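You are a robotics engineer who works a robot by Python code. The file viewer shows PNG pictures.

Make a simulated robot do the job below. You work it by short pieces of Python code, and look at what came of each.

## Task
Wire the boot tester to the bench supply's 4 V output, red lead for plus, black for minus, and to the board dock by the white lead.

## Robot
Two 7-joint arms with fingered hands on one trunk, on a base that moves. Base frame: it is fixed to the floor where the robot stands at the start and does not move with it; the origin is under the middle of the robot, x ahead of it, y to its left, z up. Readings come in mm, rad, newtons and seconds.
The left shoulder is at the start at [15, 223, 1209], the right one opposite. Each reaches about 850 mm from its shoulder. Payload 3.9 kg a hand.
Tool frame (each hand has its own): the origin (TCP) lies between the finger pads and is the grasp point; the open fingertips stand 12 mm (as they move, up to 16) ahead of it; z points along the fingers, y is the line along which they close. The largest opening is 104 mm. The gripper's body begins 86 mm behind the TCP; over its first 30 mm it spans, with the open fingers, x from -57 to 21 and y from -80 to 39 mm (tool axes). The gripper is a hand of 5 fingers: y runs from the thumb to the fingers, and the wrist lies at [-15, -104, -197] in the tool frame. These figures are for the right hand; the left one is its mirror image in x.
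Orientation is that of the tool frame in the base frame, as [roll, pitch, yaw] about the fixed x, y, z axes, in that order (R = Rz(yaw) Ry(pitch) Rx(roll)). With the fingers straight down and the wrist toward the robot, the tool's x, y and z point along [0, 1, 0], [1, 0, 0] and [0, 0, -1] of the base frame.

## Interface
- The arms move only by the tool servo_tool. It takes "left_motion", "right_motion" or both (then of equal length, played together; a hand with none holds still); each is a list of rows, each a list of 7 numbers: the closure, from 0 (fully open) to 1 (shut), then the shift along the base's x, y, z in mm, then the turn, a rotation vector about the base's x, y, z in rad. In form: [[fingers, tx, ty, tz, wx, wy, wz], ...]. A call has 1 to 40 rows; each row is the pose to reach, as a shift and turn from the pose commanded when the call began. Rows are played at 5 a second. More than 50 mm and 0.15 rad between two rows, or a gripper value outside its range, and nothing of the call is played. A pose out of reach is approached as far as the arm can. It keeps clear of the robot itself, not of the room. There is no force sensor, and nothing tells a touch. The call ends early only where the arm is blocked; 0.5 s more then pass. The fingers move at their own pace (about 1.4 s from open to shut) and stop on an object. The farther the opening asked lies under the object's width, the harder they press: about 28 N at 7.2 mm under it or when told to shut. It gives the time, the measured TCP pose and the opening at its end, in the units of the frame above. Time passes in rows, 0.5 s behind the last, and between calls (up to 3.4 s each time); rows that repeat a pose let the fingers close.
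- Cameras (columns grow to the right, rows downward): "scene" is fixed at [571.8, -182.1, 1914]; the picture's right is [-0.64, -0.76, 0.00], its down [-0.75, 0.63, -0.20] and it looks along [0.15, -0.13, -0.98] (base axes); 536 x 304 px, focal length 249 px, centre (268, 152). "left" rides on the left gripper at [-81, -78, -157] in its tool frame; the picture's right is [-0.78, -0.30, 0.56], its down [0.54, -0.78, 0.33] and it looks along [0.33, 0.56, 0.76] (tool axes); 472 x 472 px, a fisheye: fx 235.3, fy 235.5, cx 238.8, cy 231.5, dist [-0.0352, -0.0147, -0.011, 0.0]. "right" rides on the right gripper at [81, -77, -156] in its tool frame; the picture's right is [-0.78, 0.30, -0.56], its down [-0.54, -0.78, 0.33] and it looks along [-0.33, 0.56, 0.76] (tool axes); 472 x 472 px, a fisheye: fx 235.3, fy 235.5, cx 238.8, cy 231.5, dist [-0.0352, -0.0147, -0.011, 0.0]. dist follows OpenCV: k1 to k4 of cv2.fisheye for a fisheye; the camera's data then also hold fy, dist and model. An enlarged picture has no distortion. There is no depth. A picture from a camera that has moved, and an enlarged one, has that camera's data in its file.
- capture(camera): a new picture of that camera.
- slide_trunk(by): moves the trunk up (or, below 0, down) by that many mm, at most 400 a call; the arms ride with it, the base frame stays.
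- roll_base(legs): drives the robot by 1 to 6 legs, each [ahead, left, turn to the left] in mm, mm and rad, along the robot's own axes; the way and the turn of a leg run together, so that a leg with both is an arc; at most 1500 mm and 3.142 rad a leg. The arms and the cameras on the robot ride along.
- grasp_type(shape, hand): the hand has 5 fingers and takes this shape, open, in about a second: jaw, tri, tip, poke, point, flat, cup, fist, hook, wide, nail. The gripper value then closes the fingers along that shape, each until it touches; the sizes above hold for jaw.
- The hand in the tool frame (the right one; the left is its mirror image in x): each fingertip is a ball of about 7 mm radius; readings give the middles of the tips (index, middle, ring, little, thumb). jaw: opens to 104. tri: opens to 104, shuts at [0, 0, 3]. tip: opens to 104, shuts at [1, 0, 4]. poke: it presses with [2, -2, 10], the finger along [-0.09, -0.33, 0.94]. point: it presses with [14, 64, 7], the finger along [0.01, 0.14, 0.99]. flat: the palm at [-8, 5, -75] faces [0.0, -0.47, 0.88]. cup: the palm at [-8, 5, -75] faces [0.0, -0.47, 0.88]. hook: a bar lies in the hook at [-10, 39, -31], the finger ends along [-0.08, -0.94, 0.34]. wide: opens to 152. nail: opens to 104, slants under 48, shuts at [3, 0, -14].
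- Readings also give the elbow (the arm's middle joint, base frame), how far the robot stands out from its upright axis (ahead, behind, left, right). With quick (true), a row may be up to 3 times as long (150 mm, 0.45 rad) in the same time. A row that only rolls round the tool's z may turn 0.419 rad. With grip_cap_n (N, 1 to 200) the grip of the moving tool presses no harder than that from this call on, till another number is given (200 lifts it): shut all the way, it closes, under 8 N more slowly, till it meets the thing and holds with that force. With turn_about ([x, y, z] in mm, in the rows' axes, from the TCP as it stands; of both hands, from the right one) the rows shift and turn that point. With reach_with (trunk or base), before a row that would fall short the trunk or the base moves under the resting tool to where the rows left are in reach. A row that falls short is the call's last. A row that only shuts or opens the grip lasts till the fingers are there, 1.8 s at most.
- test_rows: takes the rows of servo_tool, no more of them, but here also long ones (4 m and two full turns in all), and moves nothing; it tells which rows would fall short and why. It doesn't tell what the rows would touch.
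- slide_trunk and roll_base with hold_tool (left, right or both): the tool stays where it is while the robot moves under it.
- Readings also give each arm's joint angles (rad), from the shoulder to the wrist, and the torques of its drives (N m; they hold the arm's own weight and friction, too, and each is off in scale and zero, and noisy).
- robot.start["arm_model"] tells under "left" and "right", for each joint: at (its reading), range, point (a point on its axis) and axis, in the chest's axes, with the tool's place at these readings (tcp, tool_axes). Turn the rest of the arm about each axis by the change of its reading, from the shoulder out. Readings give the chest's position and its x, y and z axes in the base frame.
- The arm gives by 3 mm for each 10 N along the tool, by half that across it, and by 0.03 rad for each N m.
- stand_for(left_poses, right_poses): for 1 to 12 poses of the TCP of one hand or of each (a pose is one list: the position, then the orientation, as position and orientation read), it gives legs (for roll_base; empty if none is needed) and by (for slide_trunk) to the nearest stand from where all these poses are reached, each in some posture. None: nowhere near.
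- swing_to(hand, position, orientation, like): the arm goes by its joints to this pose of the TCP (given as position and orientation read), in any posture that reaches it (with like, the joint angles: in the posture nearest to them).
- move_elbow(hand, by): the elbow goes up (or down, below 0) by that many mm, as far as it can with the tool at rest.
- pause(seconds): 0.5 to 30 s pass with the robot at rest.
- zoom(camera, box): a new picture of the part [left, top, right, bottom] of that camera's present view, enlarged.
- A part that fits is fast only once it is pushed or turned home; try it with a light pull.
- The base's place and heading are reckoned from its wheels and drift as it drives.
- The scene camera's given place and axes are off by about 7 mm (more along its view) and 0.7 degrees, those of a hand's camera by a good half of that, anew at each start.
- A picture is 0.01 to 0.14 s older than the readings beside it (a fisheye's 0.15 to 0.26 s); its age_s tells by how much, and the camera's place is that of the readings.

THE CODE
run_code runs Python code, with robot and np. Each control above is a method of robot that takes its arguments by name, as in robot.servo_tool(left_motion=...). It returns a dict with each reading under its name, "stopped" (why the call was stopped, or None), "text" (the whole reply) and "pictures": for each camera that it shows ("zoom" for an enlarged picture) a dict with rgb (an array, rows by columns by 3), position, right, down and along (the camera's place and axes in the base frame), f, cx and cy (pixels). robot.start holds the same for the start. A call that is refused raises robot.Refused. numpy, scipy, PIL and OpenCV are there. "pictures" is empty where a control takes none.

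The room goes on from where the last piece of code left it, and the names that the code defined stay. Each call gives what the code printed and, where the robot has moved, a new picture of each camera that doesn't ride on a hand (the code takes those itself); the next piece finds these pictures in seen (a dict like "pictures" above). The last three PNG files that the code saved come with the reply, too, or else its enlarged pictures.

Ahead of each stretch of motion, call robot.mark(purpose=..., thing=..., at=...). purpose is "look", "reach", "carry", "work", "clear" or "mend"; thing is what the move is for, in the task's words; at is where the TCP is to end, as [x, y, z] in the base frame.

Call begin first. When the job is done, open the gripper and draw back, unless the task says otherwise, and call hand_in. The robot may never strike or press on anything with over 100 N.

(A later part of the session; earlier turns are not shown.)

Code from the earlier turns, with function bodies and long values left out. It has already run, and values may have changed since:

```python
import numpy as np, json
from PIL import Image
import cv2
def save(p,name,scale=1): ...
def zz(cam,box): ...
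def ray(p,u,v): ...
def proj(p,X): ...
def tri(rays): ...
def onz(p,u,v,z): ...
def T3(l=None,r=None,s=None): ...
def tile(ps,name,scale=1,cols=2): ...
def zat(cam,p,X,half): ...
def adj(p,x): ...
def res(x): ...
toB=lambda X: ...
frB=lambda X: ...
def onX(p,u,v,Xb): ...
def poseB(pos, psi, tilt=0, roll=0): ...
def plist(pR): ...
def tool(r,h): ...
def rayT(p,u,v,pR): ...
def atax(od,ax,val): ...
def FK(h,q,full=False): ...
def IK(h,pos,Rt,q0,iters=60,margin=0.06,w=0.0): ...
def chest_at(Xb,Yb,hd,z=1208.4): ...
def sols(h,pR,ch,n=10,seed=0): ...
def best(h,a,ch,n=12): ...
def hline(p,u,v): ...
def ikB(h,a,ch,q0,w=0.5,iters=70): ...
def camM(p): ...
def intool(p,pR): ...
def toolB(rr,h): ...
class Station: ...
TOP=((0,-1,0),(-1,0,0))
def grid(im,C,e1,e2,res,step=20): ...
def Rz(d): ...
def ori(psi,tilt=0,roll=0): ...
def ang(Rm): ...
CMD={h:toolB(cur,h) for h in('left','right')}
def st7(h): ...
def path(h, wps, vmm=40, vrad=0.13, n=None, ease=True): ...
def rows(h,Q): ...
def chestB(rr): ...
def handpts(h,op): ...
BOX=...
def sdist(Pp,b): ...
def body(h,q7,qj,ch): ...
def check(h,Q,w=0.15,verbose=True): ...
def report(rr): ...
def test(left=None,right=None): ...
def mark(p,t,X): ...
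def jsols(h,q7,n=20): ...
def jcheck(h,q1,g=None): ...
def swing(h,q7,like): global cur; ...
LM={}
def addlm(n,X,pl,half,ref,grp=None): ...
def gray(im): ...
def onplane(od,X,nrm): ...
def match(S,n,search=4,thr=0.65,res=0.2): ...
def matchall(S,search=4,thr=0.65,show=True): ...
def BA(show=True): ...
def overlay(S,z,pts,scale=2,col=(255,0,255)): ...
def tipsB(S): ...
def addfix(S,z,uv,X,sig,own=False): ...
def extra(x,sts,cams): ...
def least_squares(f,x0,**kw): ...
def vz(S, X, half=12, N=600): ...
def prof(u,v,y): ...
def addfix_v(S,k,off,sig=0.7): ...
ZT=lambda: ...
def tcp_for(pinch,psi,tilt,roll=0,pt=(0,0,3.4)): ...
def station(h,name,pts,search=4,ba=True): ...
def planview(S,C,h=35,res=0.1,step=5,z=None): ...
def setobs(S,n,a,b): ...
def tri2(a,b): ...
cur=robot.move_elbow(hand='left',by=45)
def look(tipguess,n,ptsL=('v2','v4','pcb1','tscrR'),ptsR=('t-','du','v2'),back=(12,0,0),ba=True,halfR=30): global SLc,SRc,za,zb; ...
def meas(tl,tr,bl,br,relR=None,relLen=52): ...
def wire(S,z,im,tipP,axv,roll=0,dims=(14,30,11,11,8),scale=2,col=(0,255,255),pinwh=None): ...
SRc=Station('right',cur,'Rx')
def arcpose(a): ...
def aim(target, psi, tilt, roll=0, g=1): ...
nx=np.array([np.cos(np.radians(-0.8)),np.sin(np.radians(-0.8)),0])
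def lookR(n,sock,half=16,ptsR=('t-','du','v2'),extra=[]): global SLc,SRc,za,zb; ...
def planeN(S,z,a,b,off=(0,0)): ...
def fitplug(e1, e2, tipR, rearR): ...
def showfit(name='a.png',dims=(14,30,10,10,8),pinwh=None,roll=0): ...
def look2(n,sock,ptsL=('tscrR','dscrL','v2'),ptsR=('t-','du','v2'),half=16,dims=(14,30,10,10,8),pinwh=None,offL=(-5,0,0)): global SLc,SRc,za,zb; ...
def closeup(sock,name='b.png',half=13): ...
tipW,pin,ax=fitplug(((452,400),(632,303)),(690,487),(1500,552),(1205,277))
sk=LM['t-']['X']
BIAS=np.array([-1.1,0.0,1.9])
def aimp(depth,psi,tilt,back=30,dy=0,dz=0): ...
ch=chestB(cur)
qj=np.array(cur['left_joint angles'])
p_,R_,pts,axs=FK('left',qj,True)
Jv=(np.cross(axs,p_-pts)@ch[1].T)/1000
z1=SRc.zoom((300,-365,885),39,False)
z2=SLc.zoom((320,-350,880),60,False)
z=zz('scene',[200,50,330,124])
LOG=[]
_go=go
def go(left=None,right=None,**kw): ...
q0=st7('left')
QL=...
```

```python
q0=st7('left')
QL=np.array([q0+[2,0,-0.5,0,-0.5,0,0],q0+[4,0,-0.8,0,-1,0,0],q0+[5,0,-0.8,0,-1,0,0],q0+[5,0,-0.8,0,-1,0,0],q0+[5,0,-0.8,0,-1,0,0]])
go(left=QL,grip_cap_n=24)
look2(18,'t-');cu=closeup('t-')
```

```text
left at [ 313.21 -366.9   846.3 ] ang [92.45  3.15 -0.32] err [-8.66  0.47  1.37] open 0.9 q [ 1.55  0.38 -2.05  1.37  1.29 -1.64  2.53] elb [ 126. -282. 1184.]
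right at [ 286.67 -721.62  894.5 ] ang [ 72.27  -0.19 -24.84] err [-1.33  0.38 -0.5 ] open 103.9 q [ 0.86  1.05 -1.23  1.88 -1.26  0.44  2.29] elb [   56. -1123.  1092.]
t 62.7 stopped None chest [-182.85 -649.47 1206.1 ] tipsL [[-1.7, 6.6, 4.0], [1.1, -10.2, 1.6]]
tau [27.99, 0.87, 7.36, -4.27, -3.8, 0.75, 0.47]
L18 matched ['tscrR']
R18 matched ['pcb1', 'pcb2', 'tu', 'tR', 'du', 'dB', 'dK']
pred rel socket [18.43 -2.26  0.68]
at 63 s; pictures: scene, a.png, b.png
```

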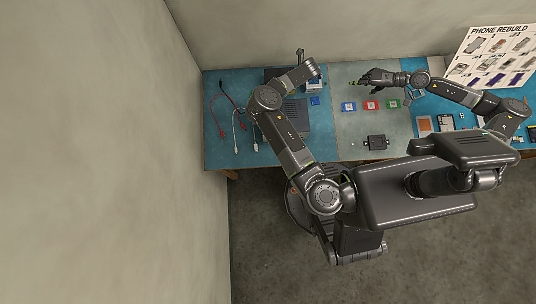

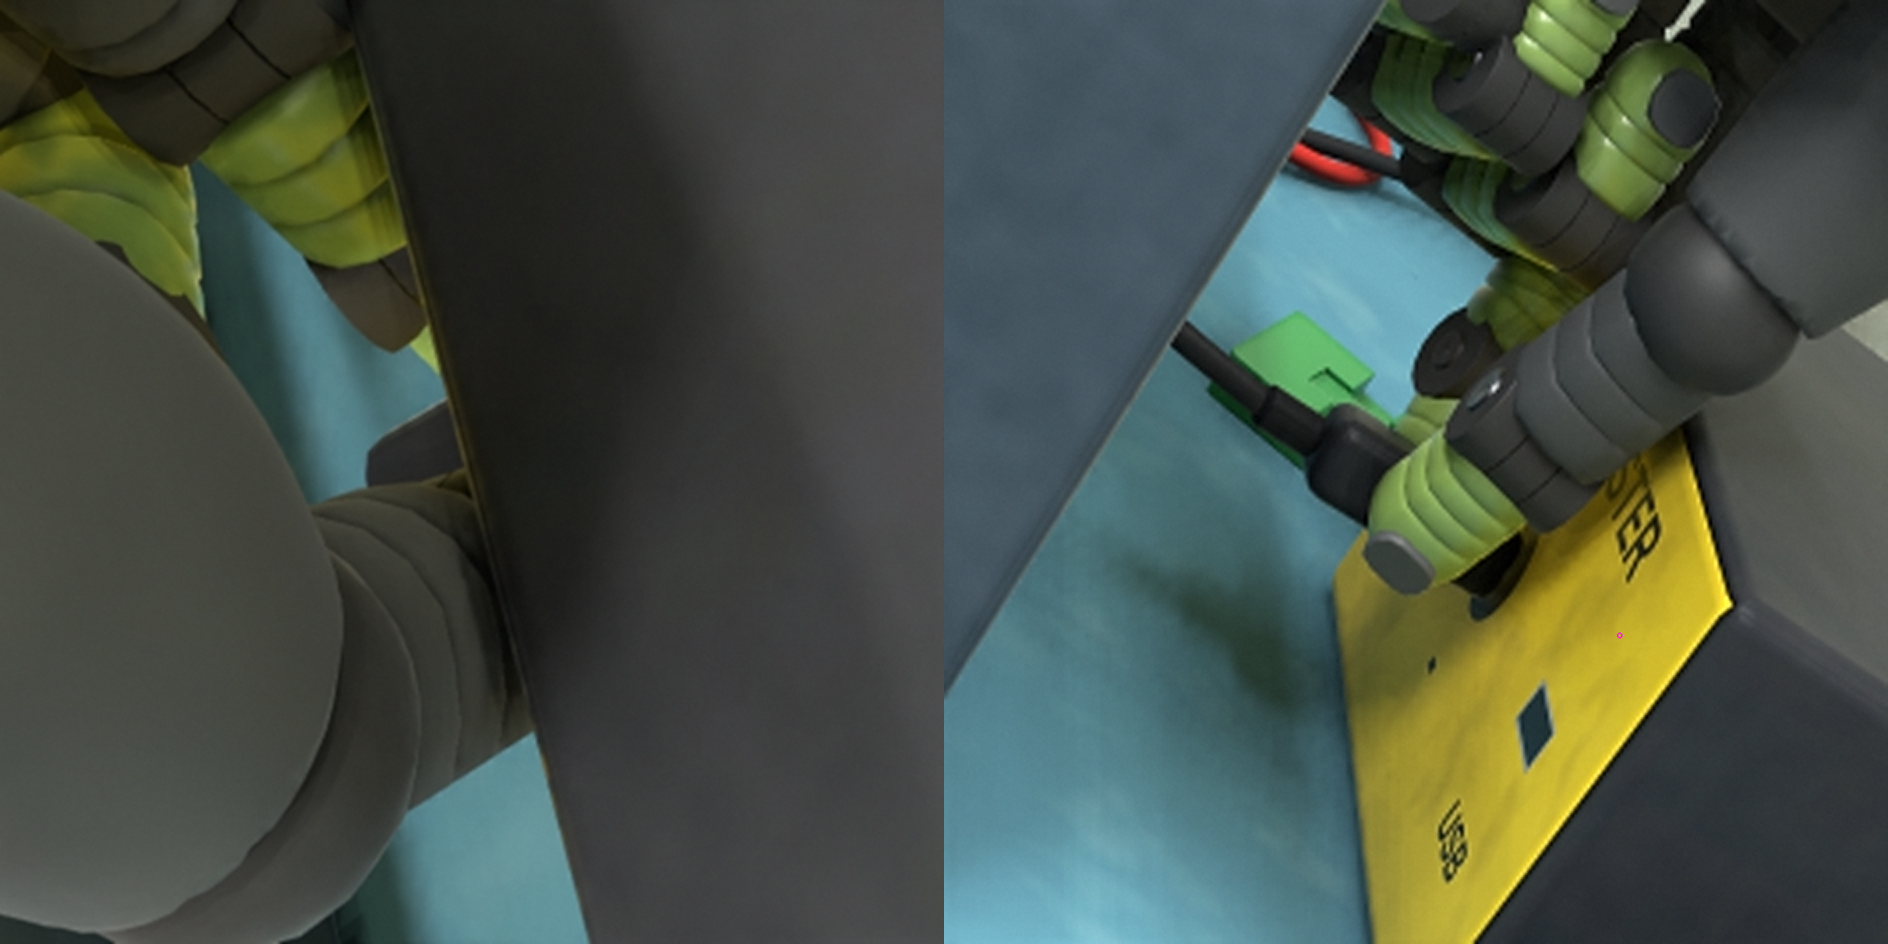

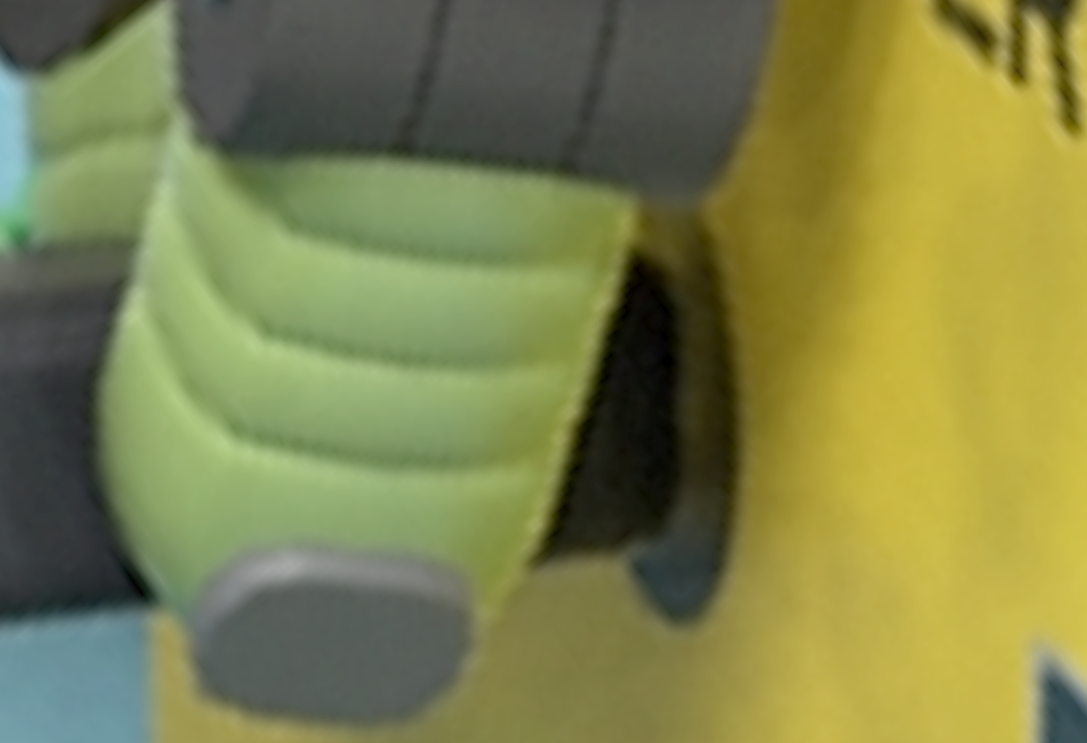

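```python
q0=st7('left')
QL=np.array([q0+[2.2,0,0,0,-1,0,0]]*3)
go(left=QL)
look2(19,'t-');cu=closeup('t-')
```

```text
left at [ 313.55 -367.03  846.4 ] ang [92.47  2.06 -0.09] err [-10.52   0.35   1.47] open 0.9 q [ 1.55  0.39 -2.05  1.39  1.28 -1.64  2.56] elb [ 126. -279. 1185.]
right at [ 286.33 -721.5   894.6 ] ang [ 72.27  -0.19 -24.84] err [-1.67  0.5  -0.4 ] open 103.9 q [ 0.86  1.05 -1.23  1.88 -1.26  0.44  2.29] elb [   56. -1123.  1092.]
t 63.4 stopped None chest [-183.19 -649.35 1206.  ] tipsL [[-1.7, 6.6, 4.0], [1.3, -8.7, 2.3]]
tau [29.71, 0.99, 8.15, -4.8, -4.46, 1.03, 0.63]
L19 matched ['tscrR']
R19 matched ['pcb1', 'pcb2', 'tu', 'tR', 'du', 'dB', 'dK']
pred rel socket [18.87 -2.4   1.4 ]
at 63 s; pictures: scene, a.png, b.png
```

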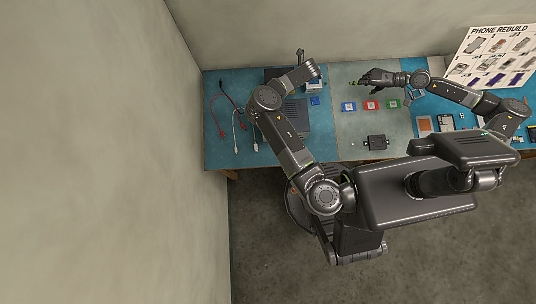

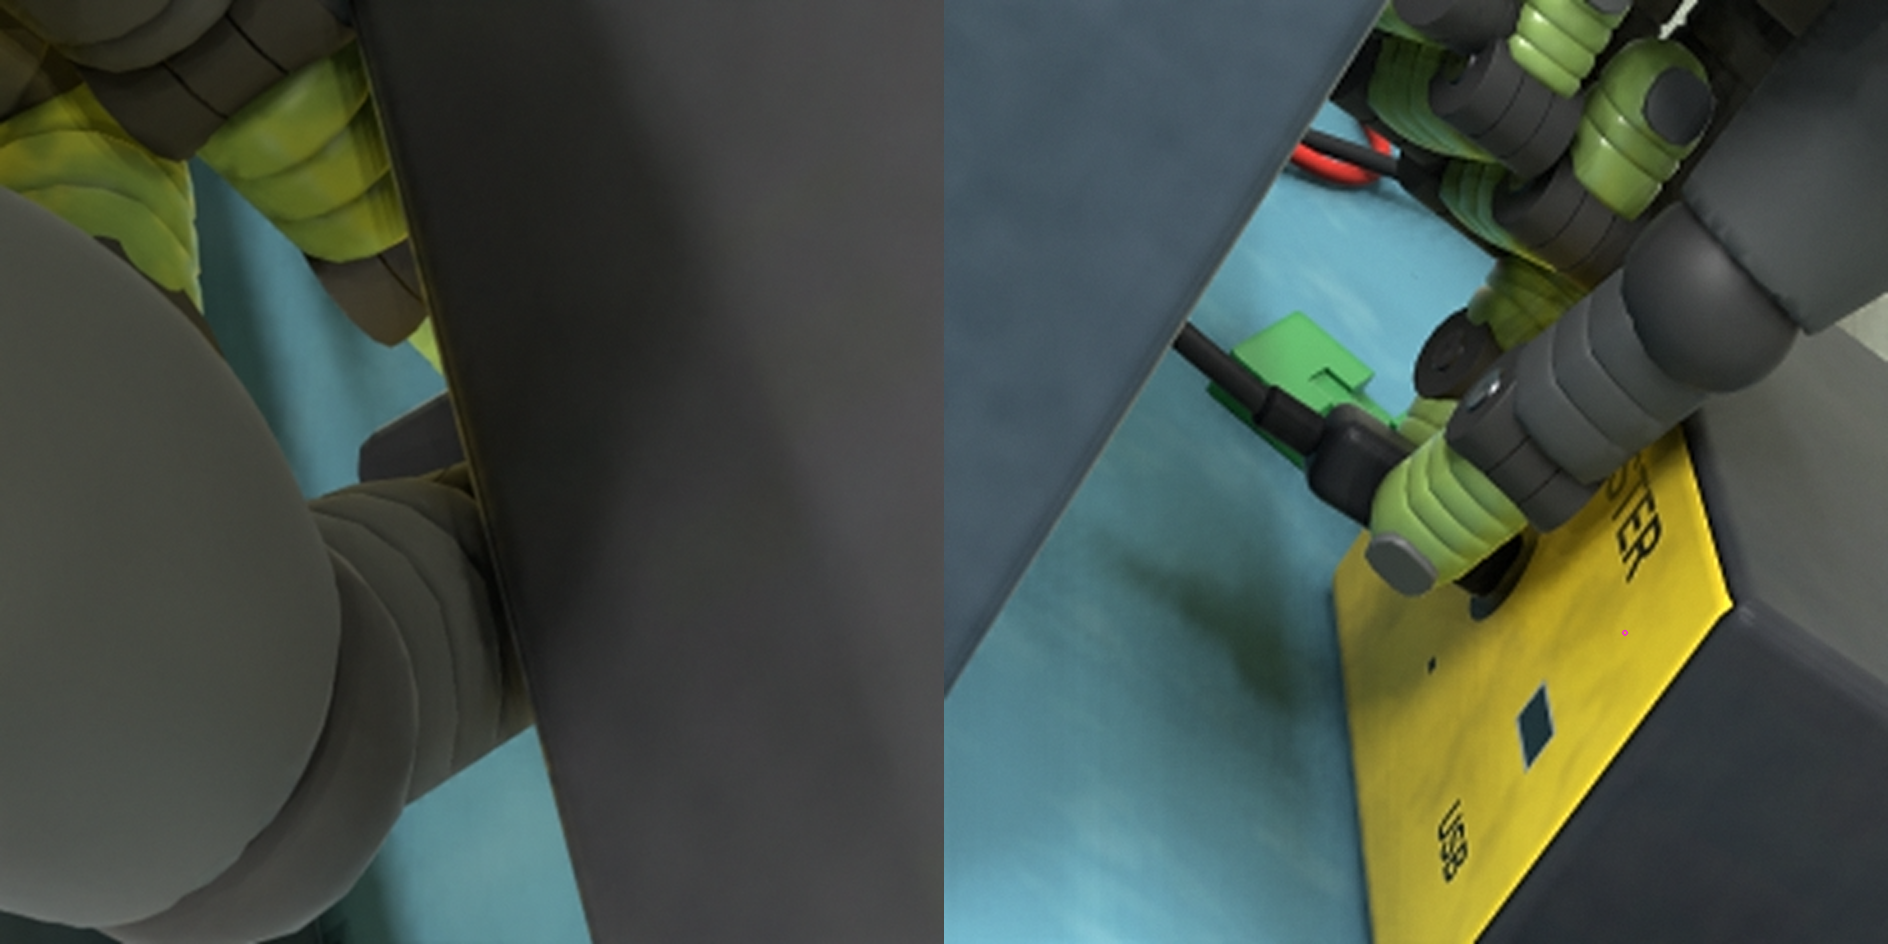

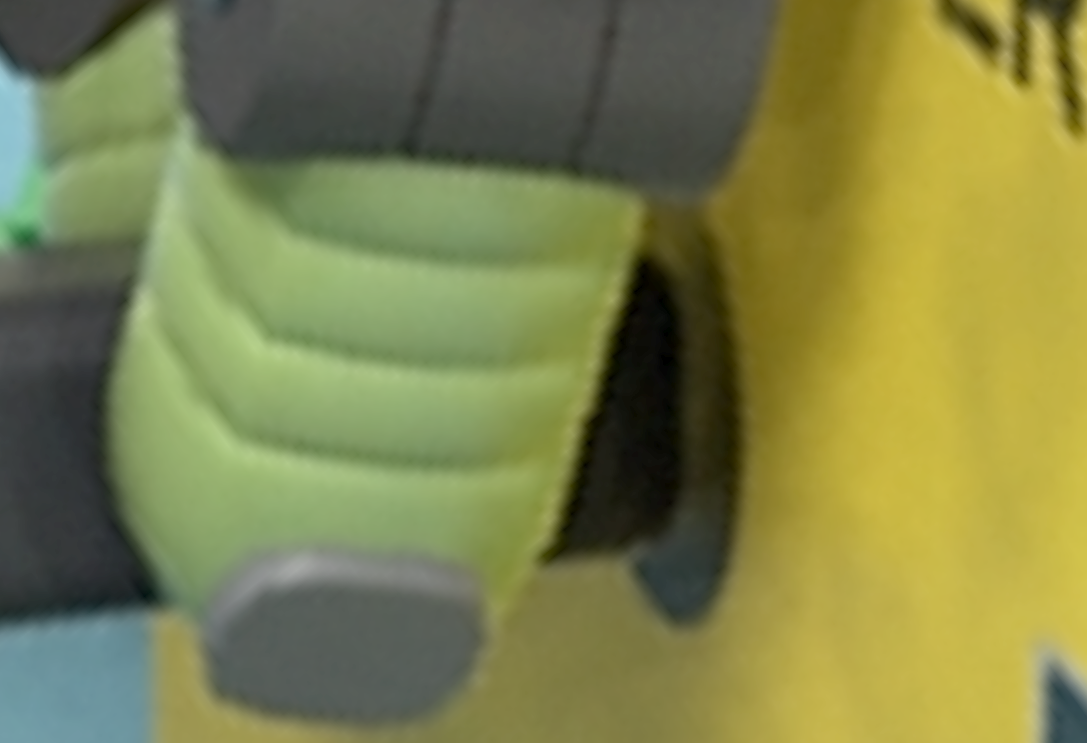

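```python
q0=st7('left');b=q0+[-9.4,0,0,0,0,0,0]
QL=np.array([q0+[-5,0,0,0,0,0,0],b,b+[-1.6,0,0,0,0,0,0],b+[-1.6,0,0,0,0,0,0]])
go(left=QL)
SRc=station('right','R20',['t-','du'],3,False);BA(False);zb=SRc.zoom(sk-[15,0,-3],16,False);closeup('t-','b.png')
q0=st7('left');o=q0.copy();o[6]=0.8
mark('clear','black lead',(305,-340,940))
CMD_=CMD['left']
QL=np.vstack([o,path('left',[(308,-367,860,91,5,0,0.8),(308,-362,905,90,6,0,0.78),(300,-335,945,85,5,0,0.74)],vmm=20)]);QL[:,6]=np.minimum(QL[:,6],0.8);QL=np.vstack([QL,QL[-1]])
check('left',QL);go(left=QL)
SRc=station('right','R21',['t-','du'],3,False);BA(False);zb=SRc.zoom(sk-[15,0,-3],22,False)
SLc=station('left','L21',['tscrR','v2','v4','scA'],3,False)
tile([overlay(SLc,SLc.base,[]) if False else cv2.resize(SLc.base['rgb'],None,fx=2,fy=2),wire(SRc,zb,overlay(SRc,zb,[]),sk+13*nx,nx,dims=(13,29.5,10,10,8))],'a.png',1)
z=zz('scene',[195,70,325,170]);save(z,'c.png',3)
```

```text
left at [ 311.56 -367.87  846.6 ] ang [92.35  1.43 -0.21] err [-1.51 -0.5   1.67] open 1.0 q [ 1.55  0.4  -2.05  1.43  1.26 -1.64  2.58] elb [ 122. -278. 1186.]
right at [ 289.94 -722.69  893.1 ] ang [ 72.16  -0.06 -24.84] err [ 1.94 -0.69 -1.9 ] open 103.9 q [ 0.86  1.05 -1.23  1.88 -1.26  0.44  2.29] elb [   56. -1121.  1090.]
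t 64.3 stopped None chest [-179.34 -650.36 1207.1 ] tipsL [[-1.7, 6.6, 4.0], [-1.3, -9.1, 1.5]]
tau [23.23, 1.52, 5.71, -2.37, -0.94, -0.57, 0.04]
R20 matched ['pcb1', 'pcb2', 'tu', 'tR', 'du', 'dB', 'dK']
left 11 rows ikerr 0.0 q [ 1.72  0.57 -1.97  1.61  1.29 -1.77  2.36] elbow [  96. -229. 1237.] {'table': (37, 'itip', 0), 'supply': (5, 'lPIP', 2), 'tester': (2, 'iPIP', 0), 'back': (53, 'cam', 5)}
left at [ 298.49 -333.41  946.4 ] ang [84.89  4.93 -0.21] err [-1.51  1.59  1.4 ] open 28.4 q [ 1.76  0.56 -2.03  1.62  1.32 -1.74  2.38] elb [  96. -232. 1252.]
right at [ 289.92 -722.33  893.  ] ang [ 72.16  -0.06 -24.79] err [ 1.92 -0.33 -2.  ] open 103.9 q [ 0.86  1.05 -1.23  1.88 -1.26  0.44  2.29] elb [   55. -1119.  1092.]
t 67.8 stopped None chest [-180.65 -649.09 1210.3 ] tipsL [[-0.2, 20.0, 4.5], [0.4, -21.2, 3.3]]
tau [20.56, 0.59, 5.45, -2.22, -0.38, -0.75, -0.04]
R21 matched ['pcb1', 'pcb2', 't-', 'tu', 'tB', 'tR', 'du', 'dB', 'dK']
L21 matched ['v2', 'v4', 'dscrL', 'scA', 'scC', 'tscrR']
at 68 s; pictures: scene, b.png, a.png, c.png
```

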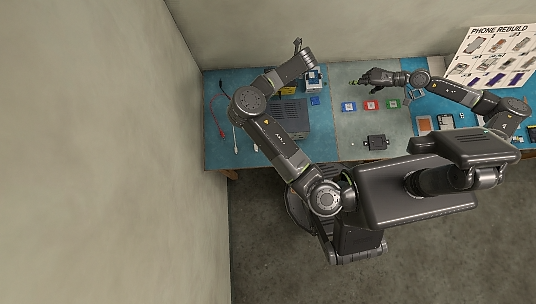

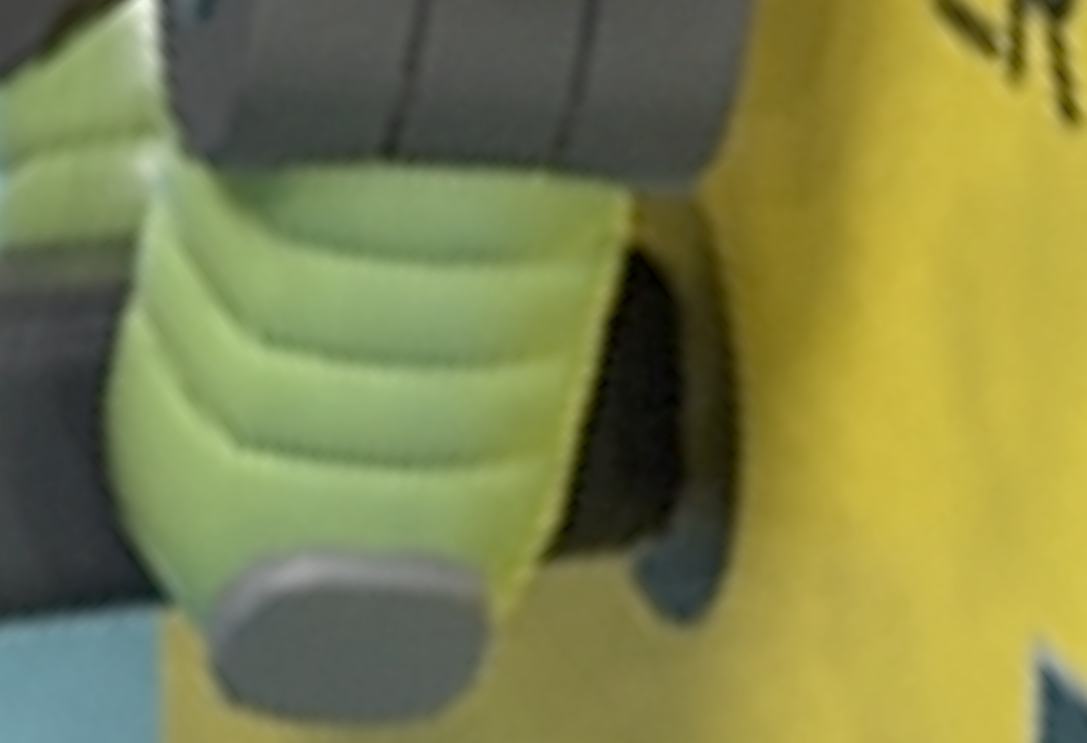

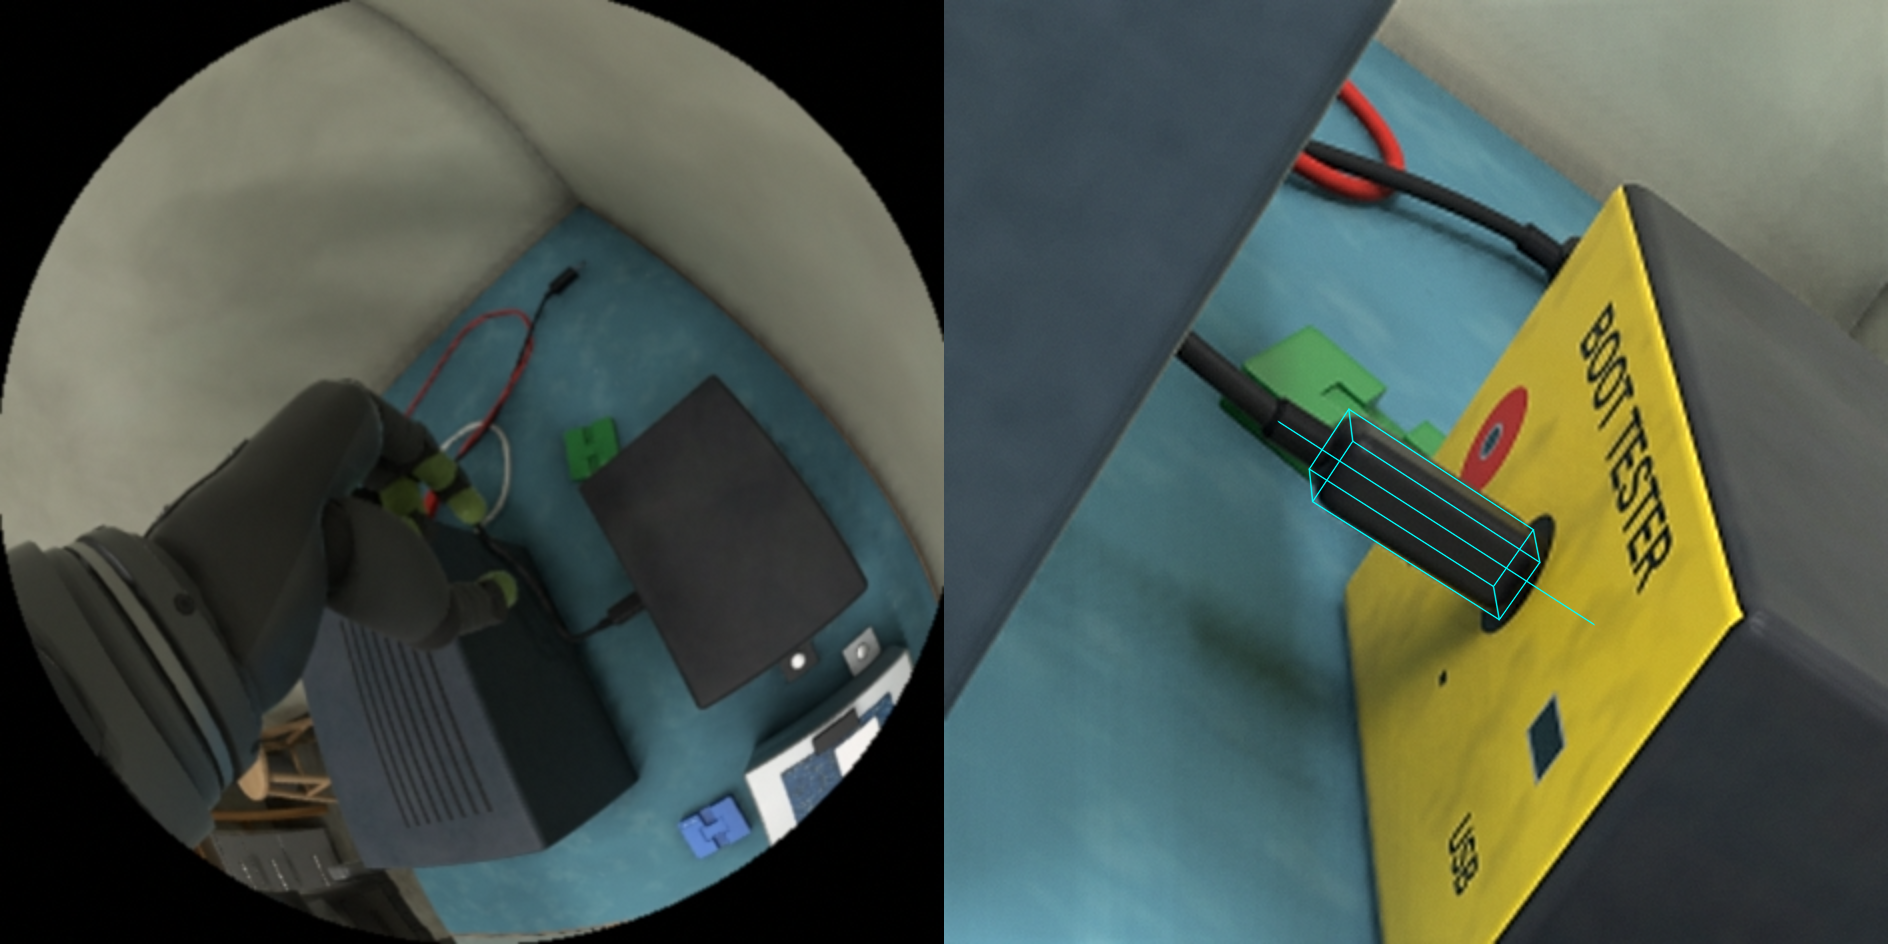

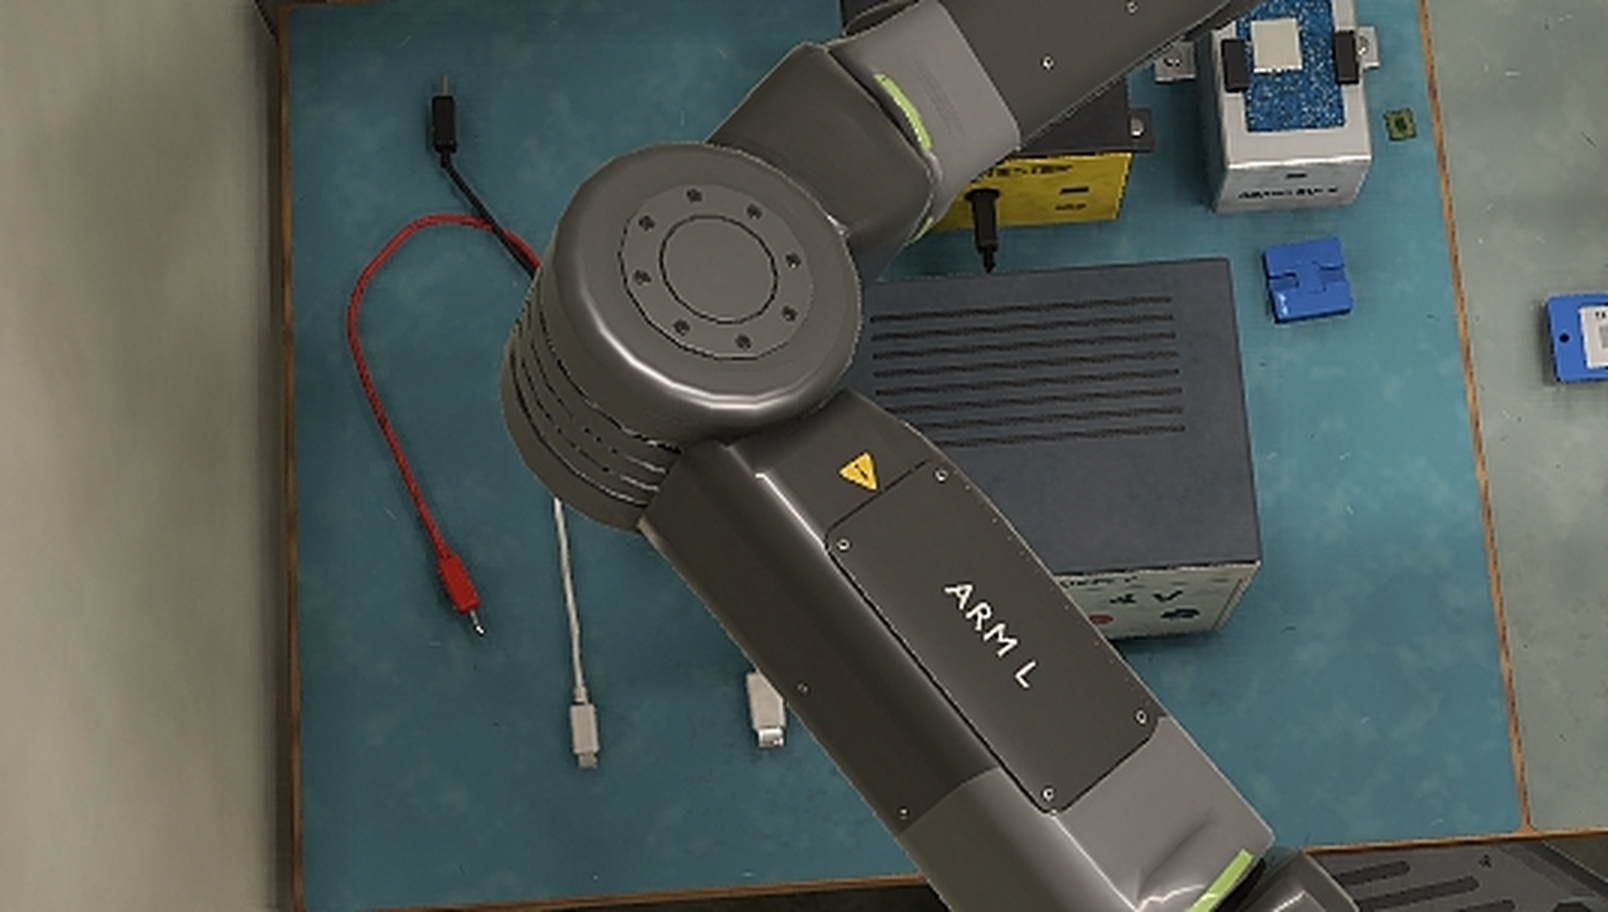

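```python
BA(False)
z1=SLc.zoom((215,-170,803),39,False);save(z1,'a.png',2)
QL=path('left',[(255,-255,965,15,6,0,0.74),(215,-180,930,-55,10,0,0.74),(205,-165,890,-72,12,0,0.74)],vrad=0.14)
check('left',QL,w=0.3);test(QL)
```

```text
left 22 rows ikerr 0.0 q [ 0.69  1.37 -0.88  1.51  2.07 -1.06 -1.59] elbow [-147.  -99. 1153.] {'supply': (31, 'ttip', 5), 'lwall': (34, 'wrist', 21)}
every row is in reach
left fingertips at the last pose, as now bent (base frame): [[937.0, -333.0, 887.0], [943.0, -310.0, 939.0], [957.0, -311.0, 950.0], [967.0, -314.0, 959.0], [950.0, -294.0, 888.0]]
at 68 s; pictures: scene, a.png
```

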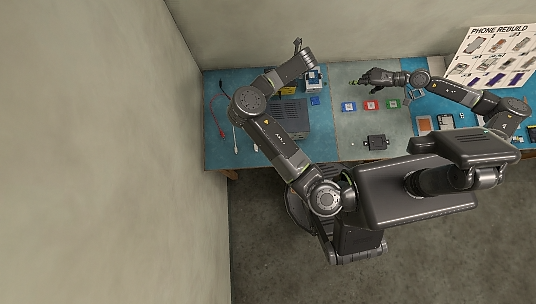

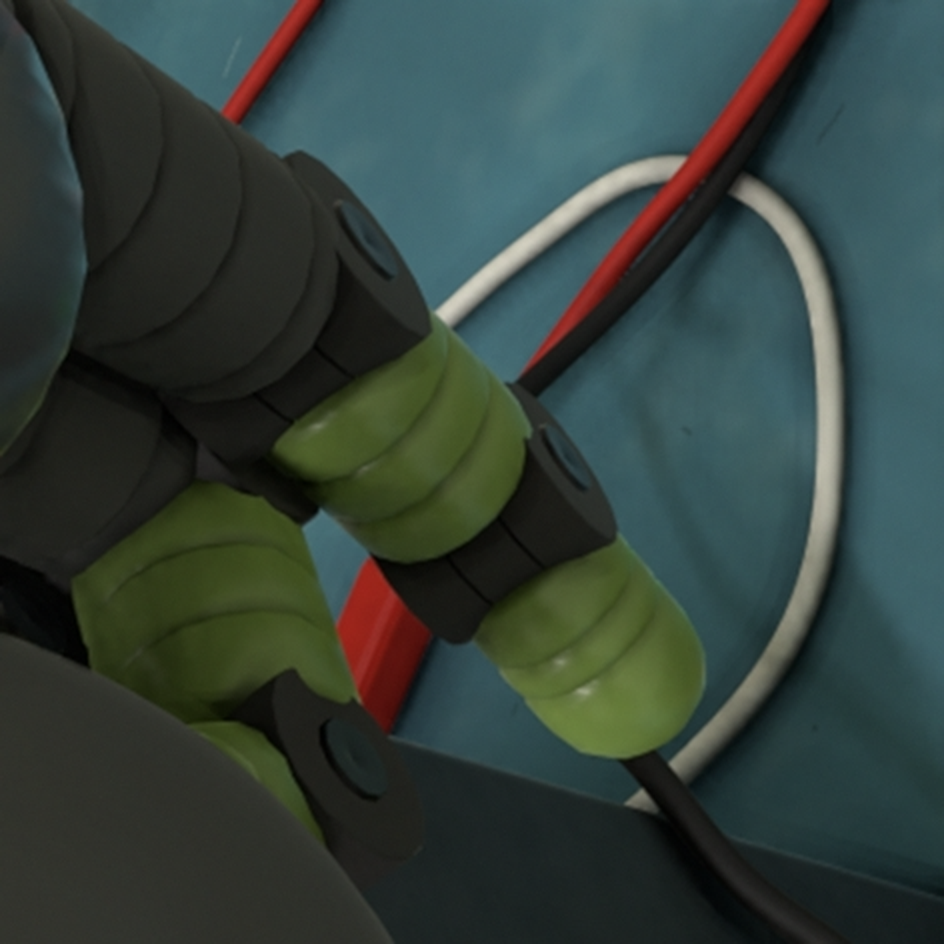

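```python
print(atax(SLc.ray(z1,385/2,650/2),2,805))
mark('reach','red lead',(205,-165,812))
QL=path('left',[(255,-255,965,15,6,0,0.74),(215,-180,930,-55,10,0,0.74),(205,-165,885,-72,12,0,0.74)],vrad=0.14);QL=np.vstack([QL,QL[-1]])
go(left=QL)
SLc=station('left','L22',[(195,-160,805),'scA','scC','scE','tscrL','green','v1','v3',(240,-160,805)],3,True)
save(SLc.base,'a.png',2)
C=(200,-160,804);Image.fromarray(grid(SLc.ortho(C,*TOP,45,55,0.12),C,*TOP,0.12,10)).save('b.png')
z=zz('scene',[195,70,285,170]);save(z,'c.png',3)
```

```text
[ 187.81 -185.99  805.  ]
left at [ 202.77 -162.6   886.  ] ang [-71.55  12.03  -0.2 ] err [-2.23  2.4   1.  ] open 28.6 q [ 1.72  1.4  -2.11  1.52  2.35 -0.9  -1.73] elb [-134.  -98. 1203.]
right at [ 287.69 -721.49  894.6 ] ang [ 72.15  -0.19 -24.79] err [-0.31  0.51 -0.4 ] open 103.9 q [ 0.87  1.05 -1.23  1.89 -1.26  0.44  2.3 ] elb [   58. -1125.  1091.]
t 72.7 stopped None chest [-181.25 -648.78 1205.5 ] tipsL [[-0.2, 20.0, 4.5], [0.4, -21.2, 3.3]]
tau [12.33, 0.24, 6.33, -1.44, 0.75, -0.12, -0.04]
L22 matched ['v1', 'v2', 'v3']
cost 121.4
left [ 0.16  0.86 -8.65  3.87 -0.46 -0.79]
right [ -0.64   2.2  -11.52  -1.85  -4.55   1.99]
scene [-6.14  0.55 -1.56  4.59  3.45 19.33]
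L21 [ 0.11  0.28  0.43 -0.01  0.48  1.09] {} 6
L22 [ 0.22 -0.5  -0.36  1.04  0.21  0.62] {} 3
{'t+': [328.6, -326.1, 841.9], 't-': [328.0, -368.1, 841.9], 'tu': [327.1, -414.8, 841.9], 'du': [325.3, -527.9, 842.0], '4+': [103.9, -402.4, 833.6], '4-': [103.5, -444.9, 833.6], 'v1': [232.0, -302.9, 924.9], 'v2': [230.9, -443.0, 924.9], 'scA': [406.5, -217.4, 799.5], 'chip': [368.5, -596.5, 800.5], 'tscrL': [379.8, -290.5, 805.7]}
at 73 s; pictures: scene, a.png, b.png, c.png
```

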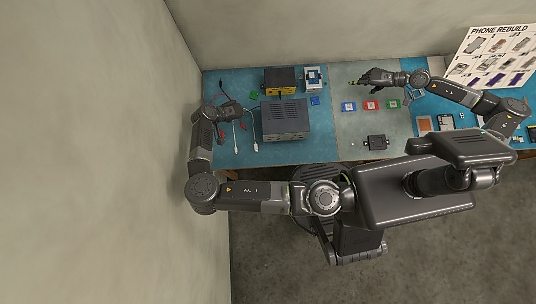

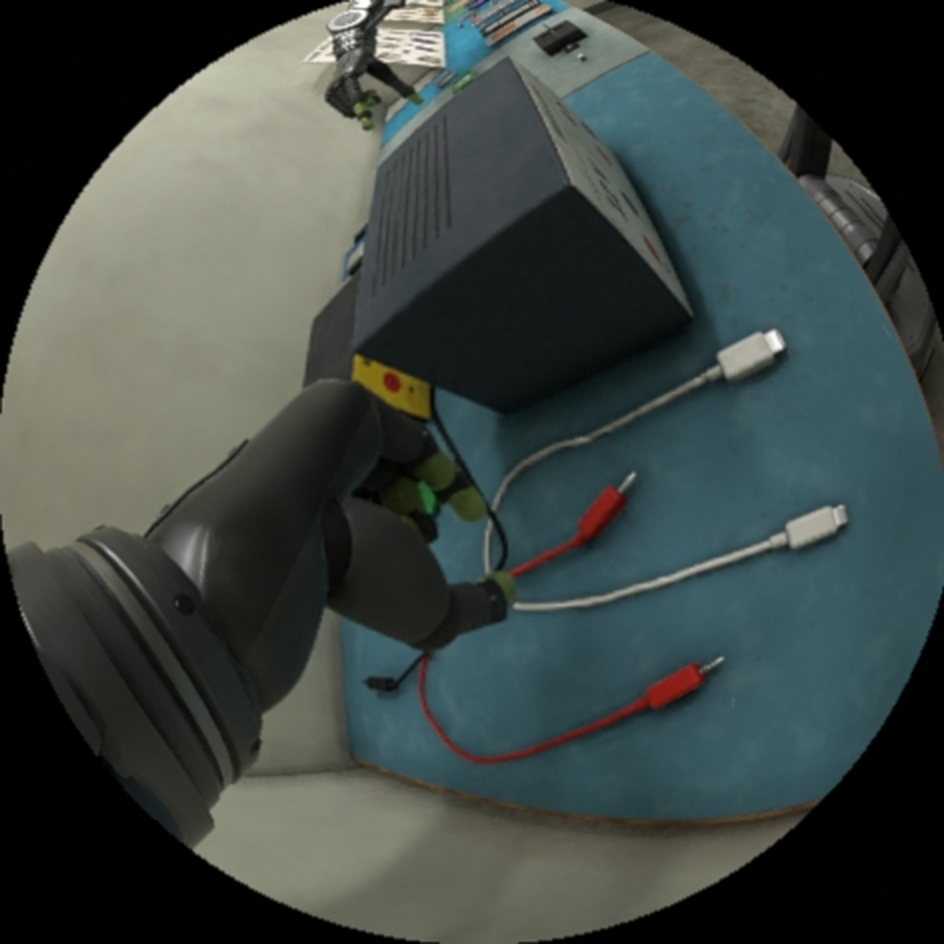

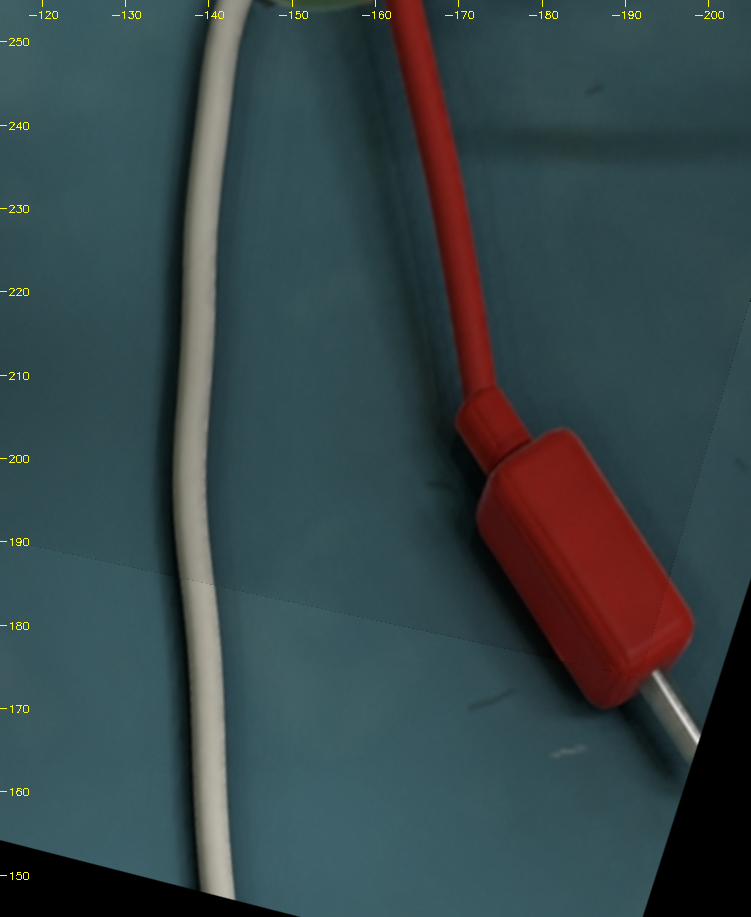

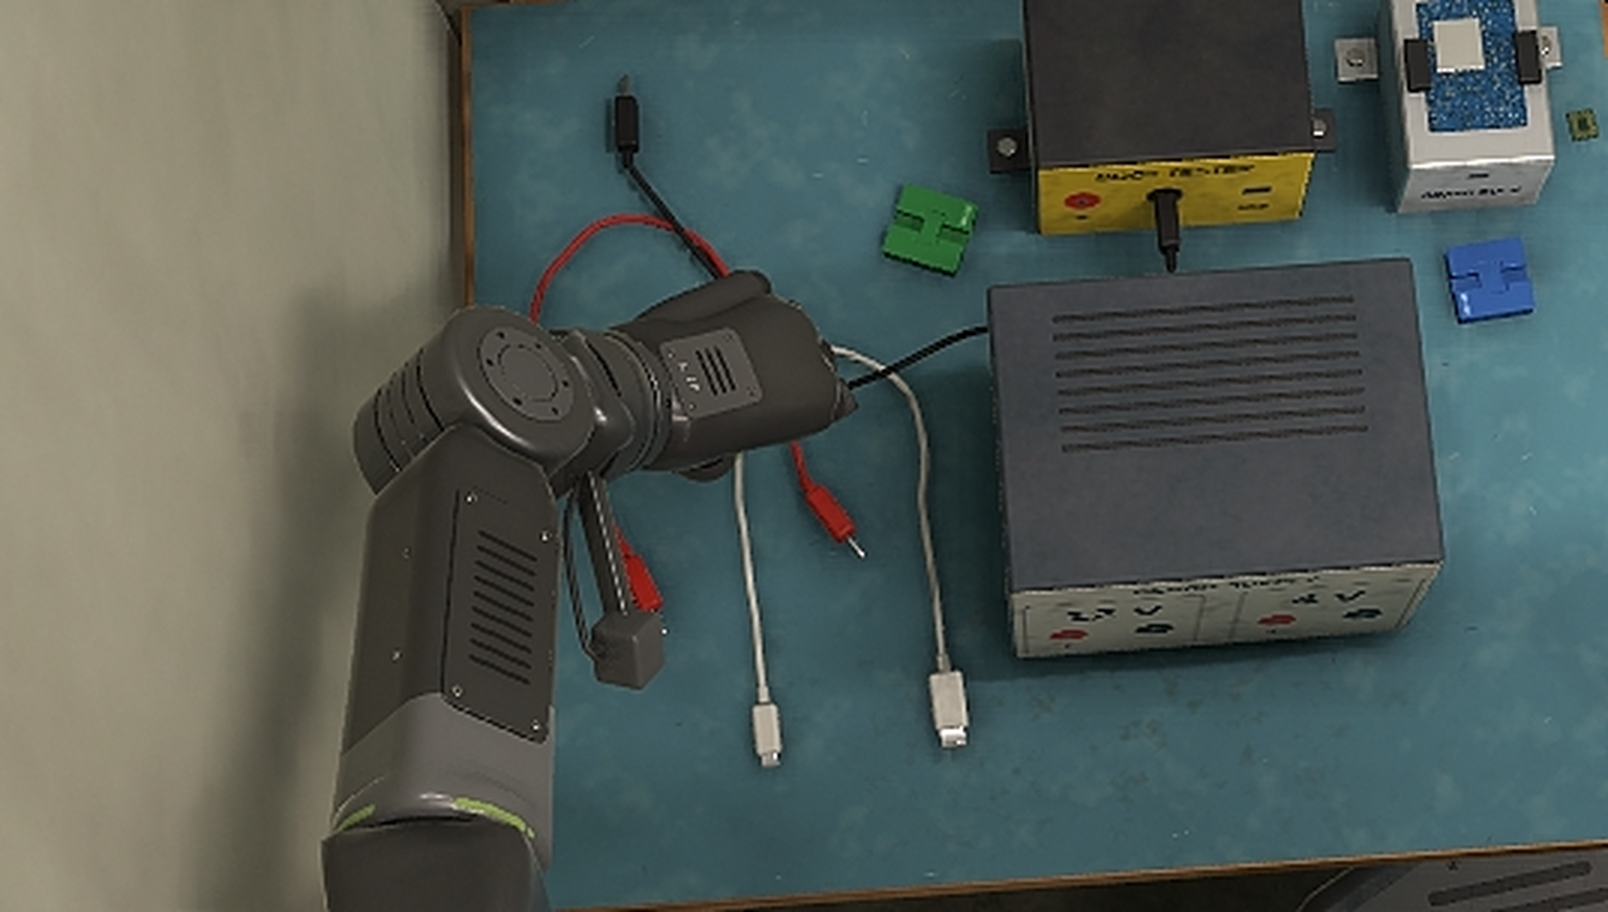

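```python
ZTAB=800.0
C=(186,-185,ZTAB+5.3);zl=SLc.zoom(C,39);SS2=Station('scene',cur,'s');zs=SS2.zoom(C)
tile([grid(SLc.rect(C,*TOP,35,35,0.1,zl),C,*TOP,0.1,5),grid(SS2.rect(C,*TOP,35,35,0.1,zs),C,*TOP,0.1,5)],'a.png',1)
```

```text
at 73 s; pictures: a.png
```

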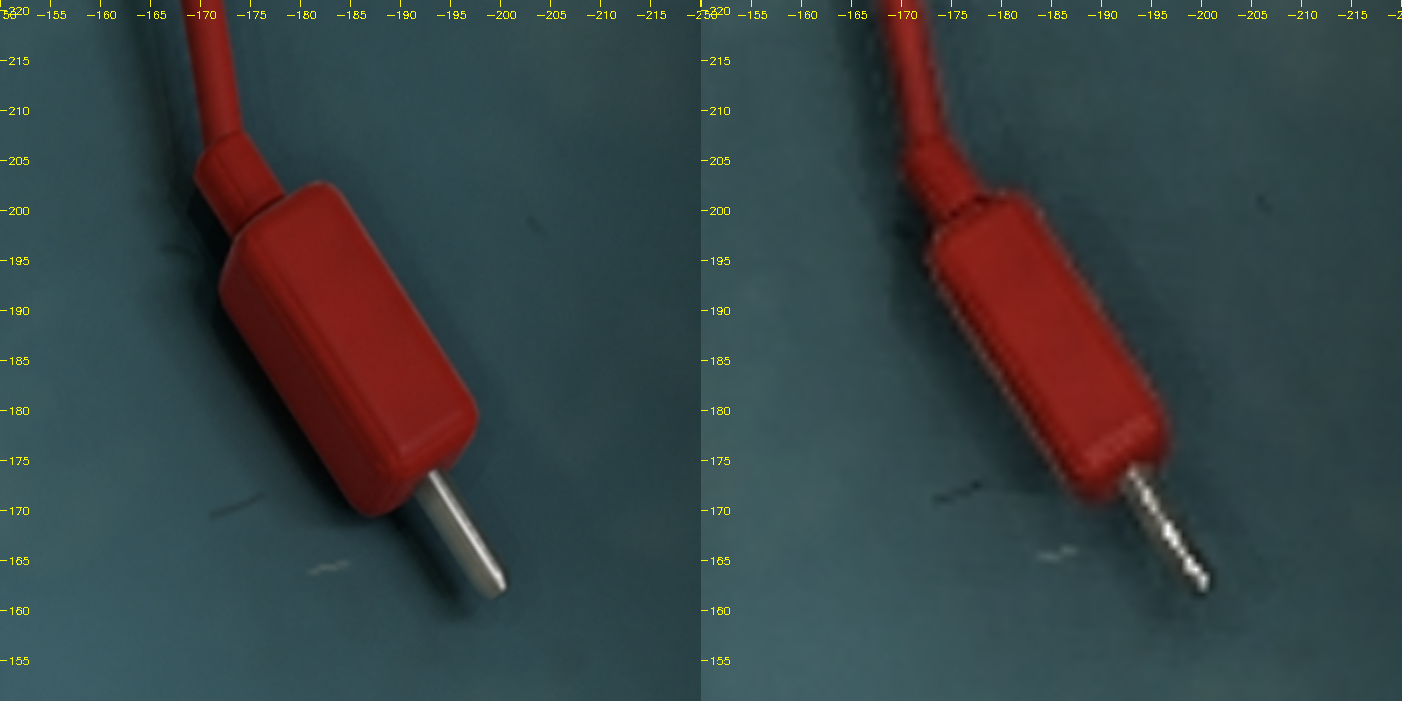

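```python
BOX.update(table=((-10,-2400,700),(487,0,800)),supply=((103,-471,800),(250.5,-274,924.8)),tester=((327.5,-440.5,800),(427,-303,880.3)))
BIAS=np.array([-1.8,1.8,1.2])
T=tcp_for((190.2,-181.9,809.3),-57.6,12,0,(0,-1,4))-BIAS
QL=path('left',[(*(T+[1,1,22]),-59,12,0,0.75),(*T,-57.6,12,0,0.77)],vmm=18,vrad=0.07)
c_=np.r_[QL[-1][:6],1];QL=np.vstack([QL,QL[-1],c_,c_,c_]);check('left',QL)
go(left=QL,grip_cap_n=10)
SLc=Station('left',cur,'Lg');Image.fromarray(planview(SLc,(184,-186,805.3))).save('a.png')
```

```text
left 11 rows ikerr 0.0 q [ 0.67  1.39 -1.14  1.62  2.04 -0.63 -1.4 ] elbow [-155.  -98. 1148.] {'table': (2, 'itip', 6), 'supply': (41, 'iPIP', 7), 'lwall': (38, 'wrist', 0)}
left at [ 189.2  -184.15  812.6 ] ang [-57.68  11.69  -0.15] err [-2.64  0.84  0.59] open 6.6 q [ 1.54  1.39 -2.15  1.62  2.35 -0.51 -1.59] elb [-132.  -96. 1189.]
right at [ 287.69 -721.49  894.5 ] ang [ 72.15  -0.19 -24.79] err [-0.31  0.51 -0.5 ] open 103.9 q [ 0.87  1.05 -1.23  1.89 -1.26  0.44  2.3 ] elb [   58. -1125.  1091.]
t 77.4 stopped None chest [-181.25 -648.78 1205.5 ] tipsL [[-1.0, 9.4, 4.1], [0.4, -11.8, 3.0]]
tau [11.12, 1.71, 5.89, -1.41, 0.65, -0.01, -0.11]
at 77 s; pictures: scene, a.png
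```

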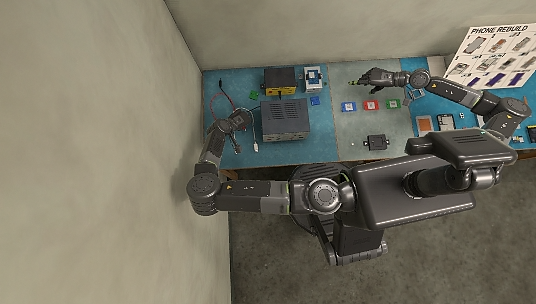

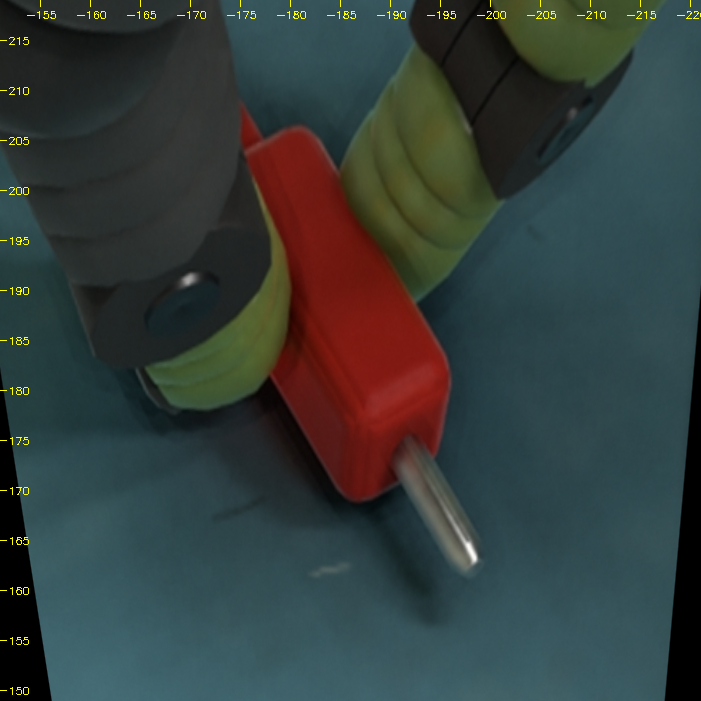

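```python
pin=(np.array([161.8,-198.3,805.5])-SLc.tool[0])@SLc.tool[1];ax=np.array([-0.98,0,-0.2]);print(pin)
BIAS=np.array([-1.3,0.3,1.7]);sk=LM['t+']['X']
e=np.r_[sk+[-5,0,42]-ori(89,18.5)@pin-BIAS,89,18.5,0,1]
QL=path('left',[(194,-180,850,-52,12,0,1),(235,-195,900,-5,12,0,1),(283,-255,908,55,14,0,1),e],vmm=25,vrad=0.125);QL=np.vstack([QL,QL[-1]])
check('left',QL,w=0.3);test(QL)
```

```text
[-31.52  -2.71   0.72]
left 25 rows ikerr 0.0 q [ 1.61  0.44 -2.01  1.3   1.39 -1.81  2.18] elbow [ 117. -262. 1202.] {'table': (13, 'itip', 0), 'supply': (13, 'tIP', 16), 'tester': (27, 'itip', 23), 'back': (36, 'cam', 24), 'lwall': (40, 'elbow', 5)}
every row is in reach
left fingertips at the last pose, as now bent (base frame): [[927.0, -487.0, 890.0], [929.0, -503.0, 952.0], [917.0, -496.0, 964.0], [908.0, -491.0, 972.0], [913.0, -503.0, 891.0]]
at 77 s; pictures: scene
```

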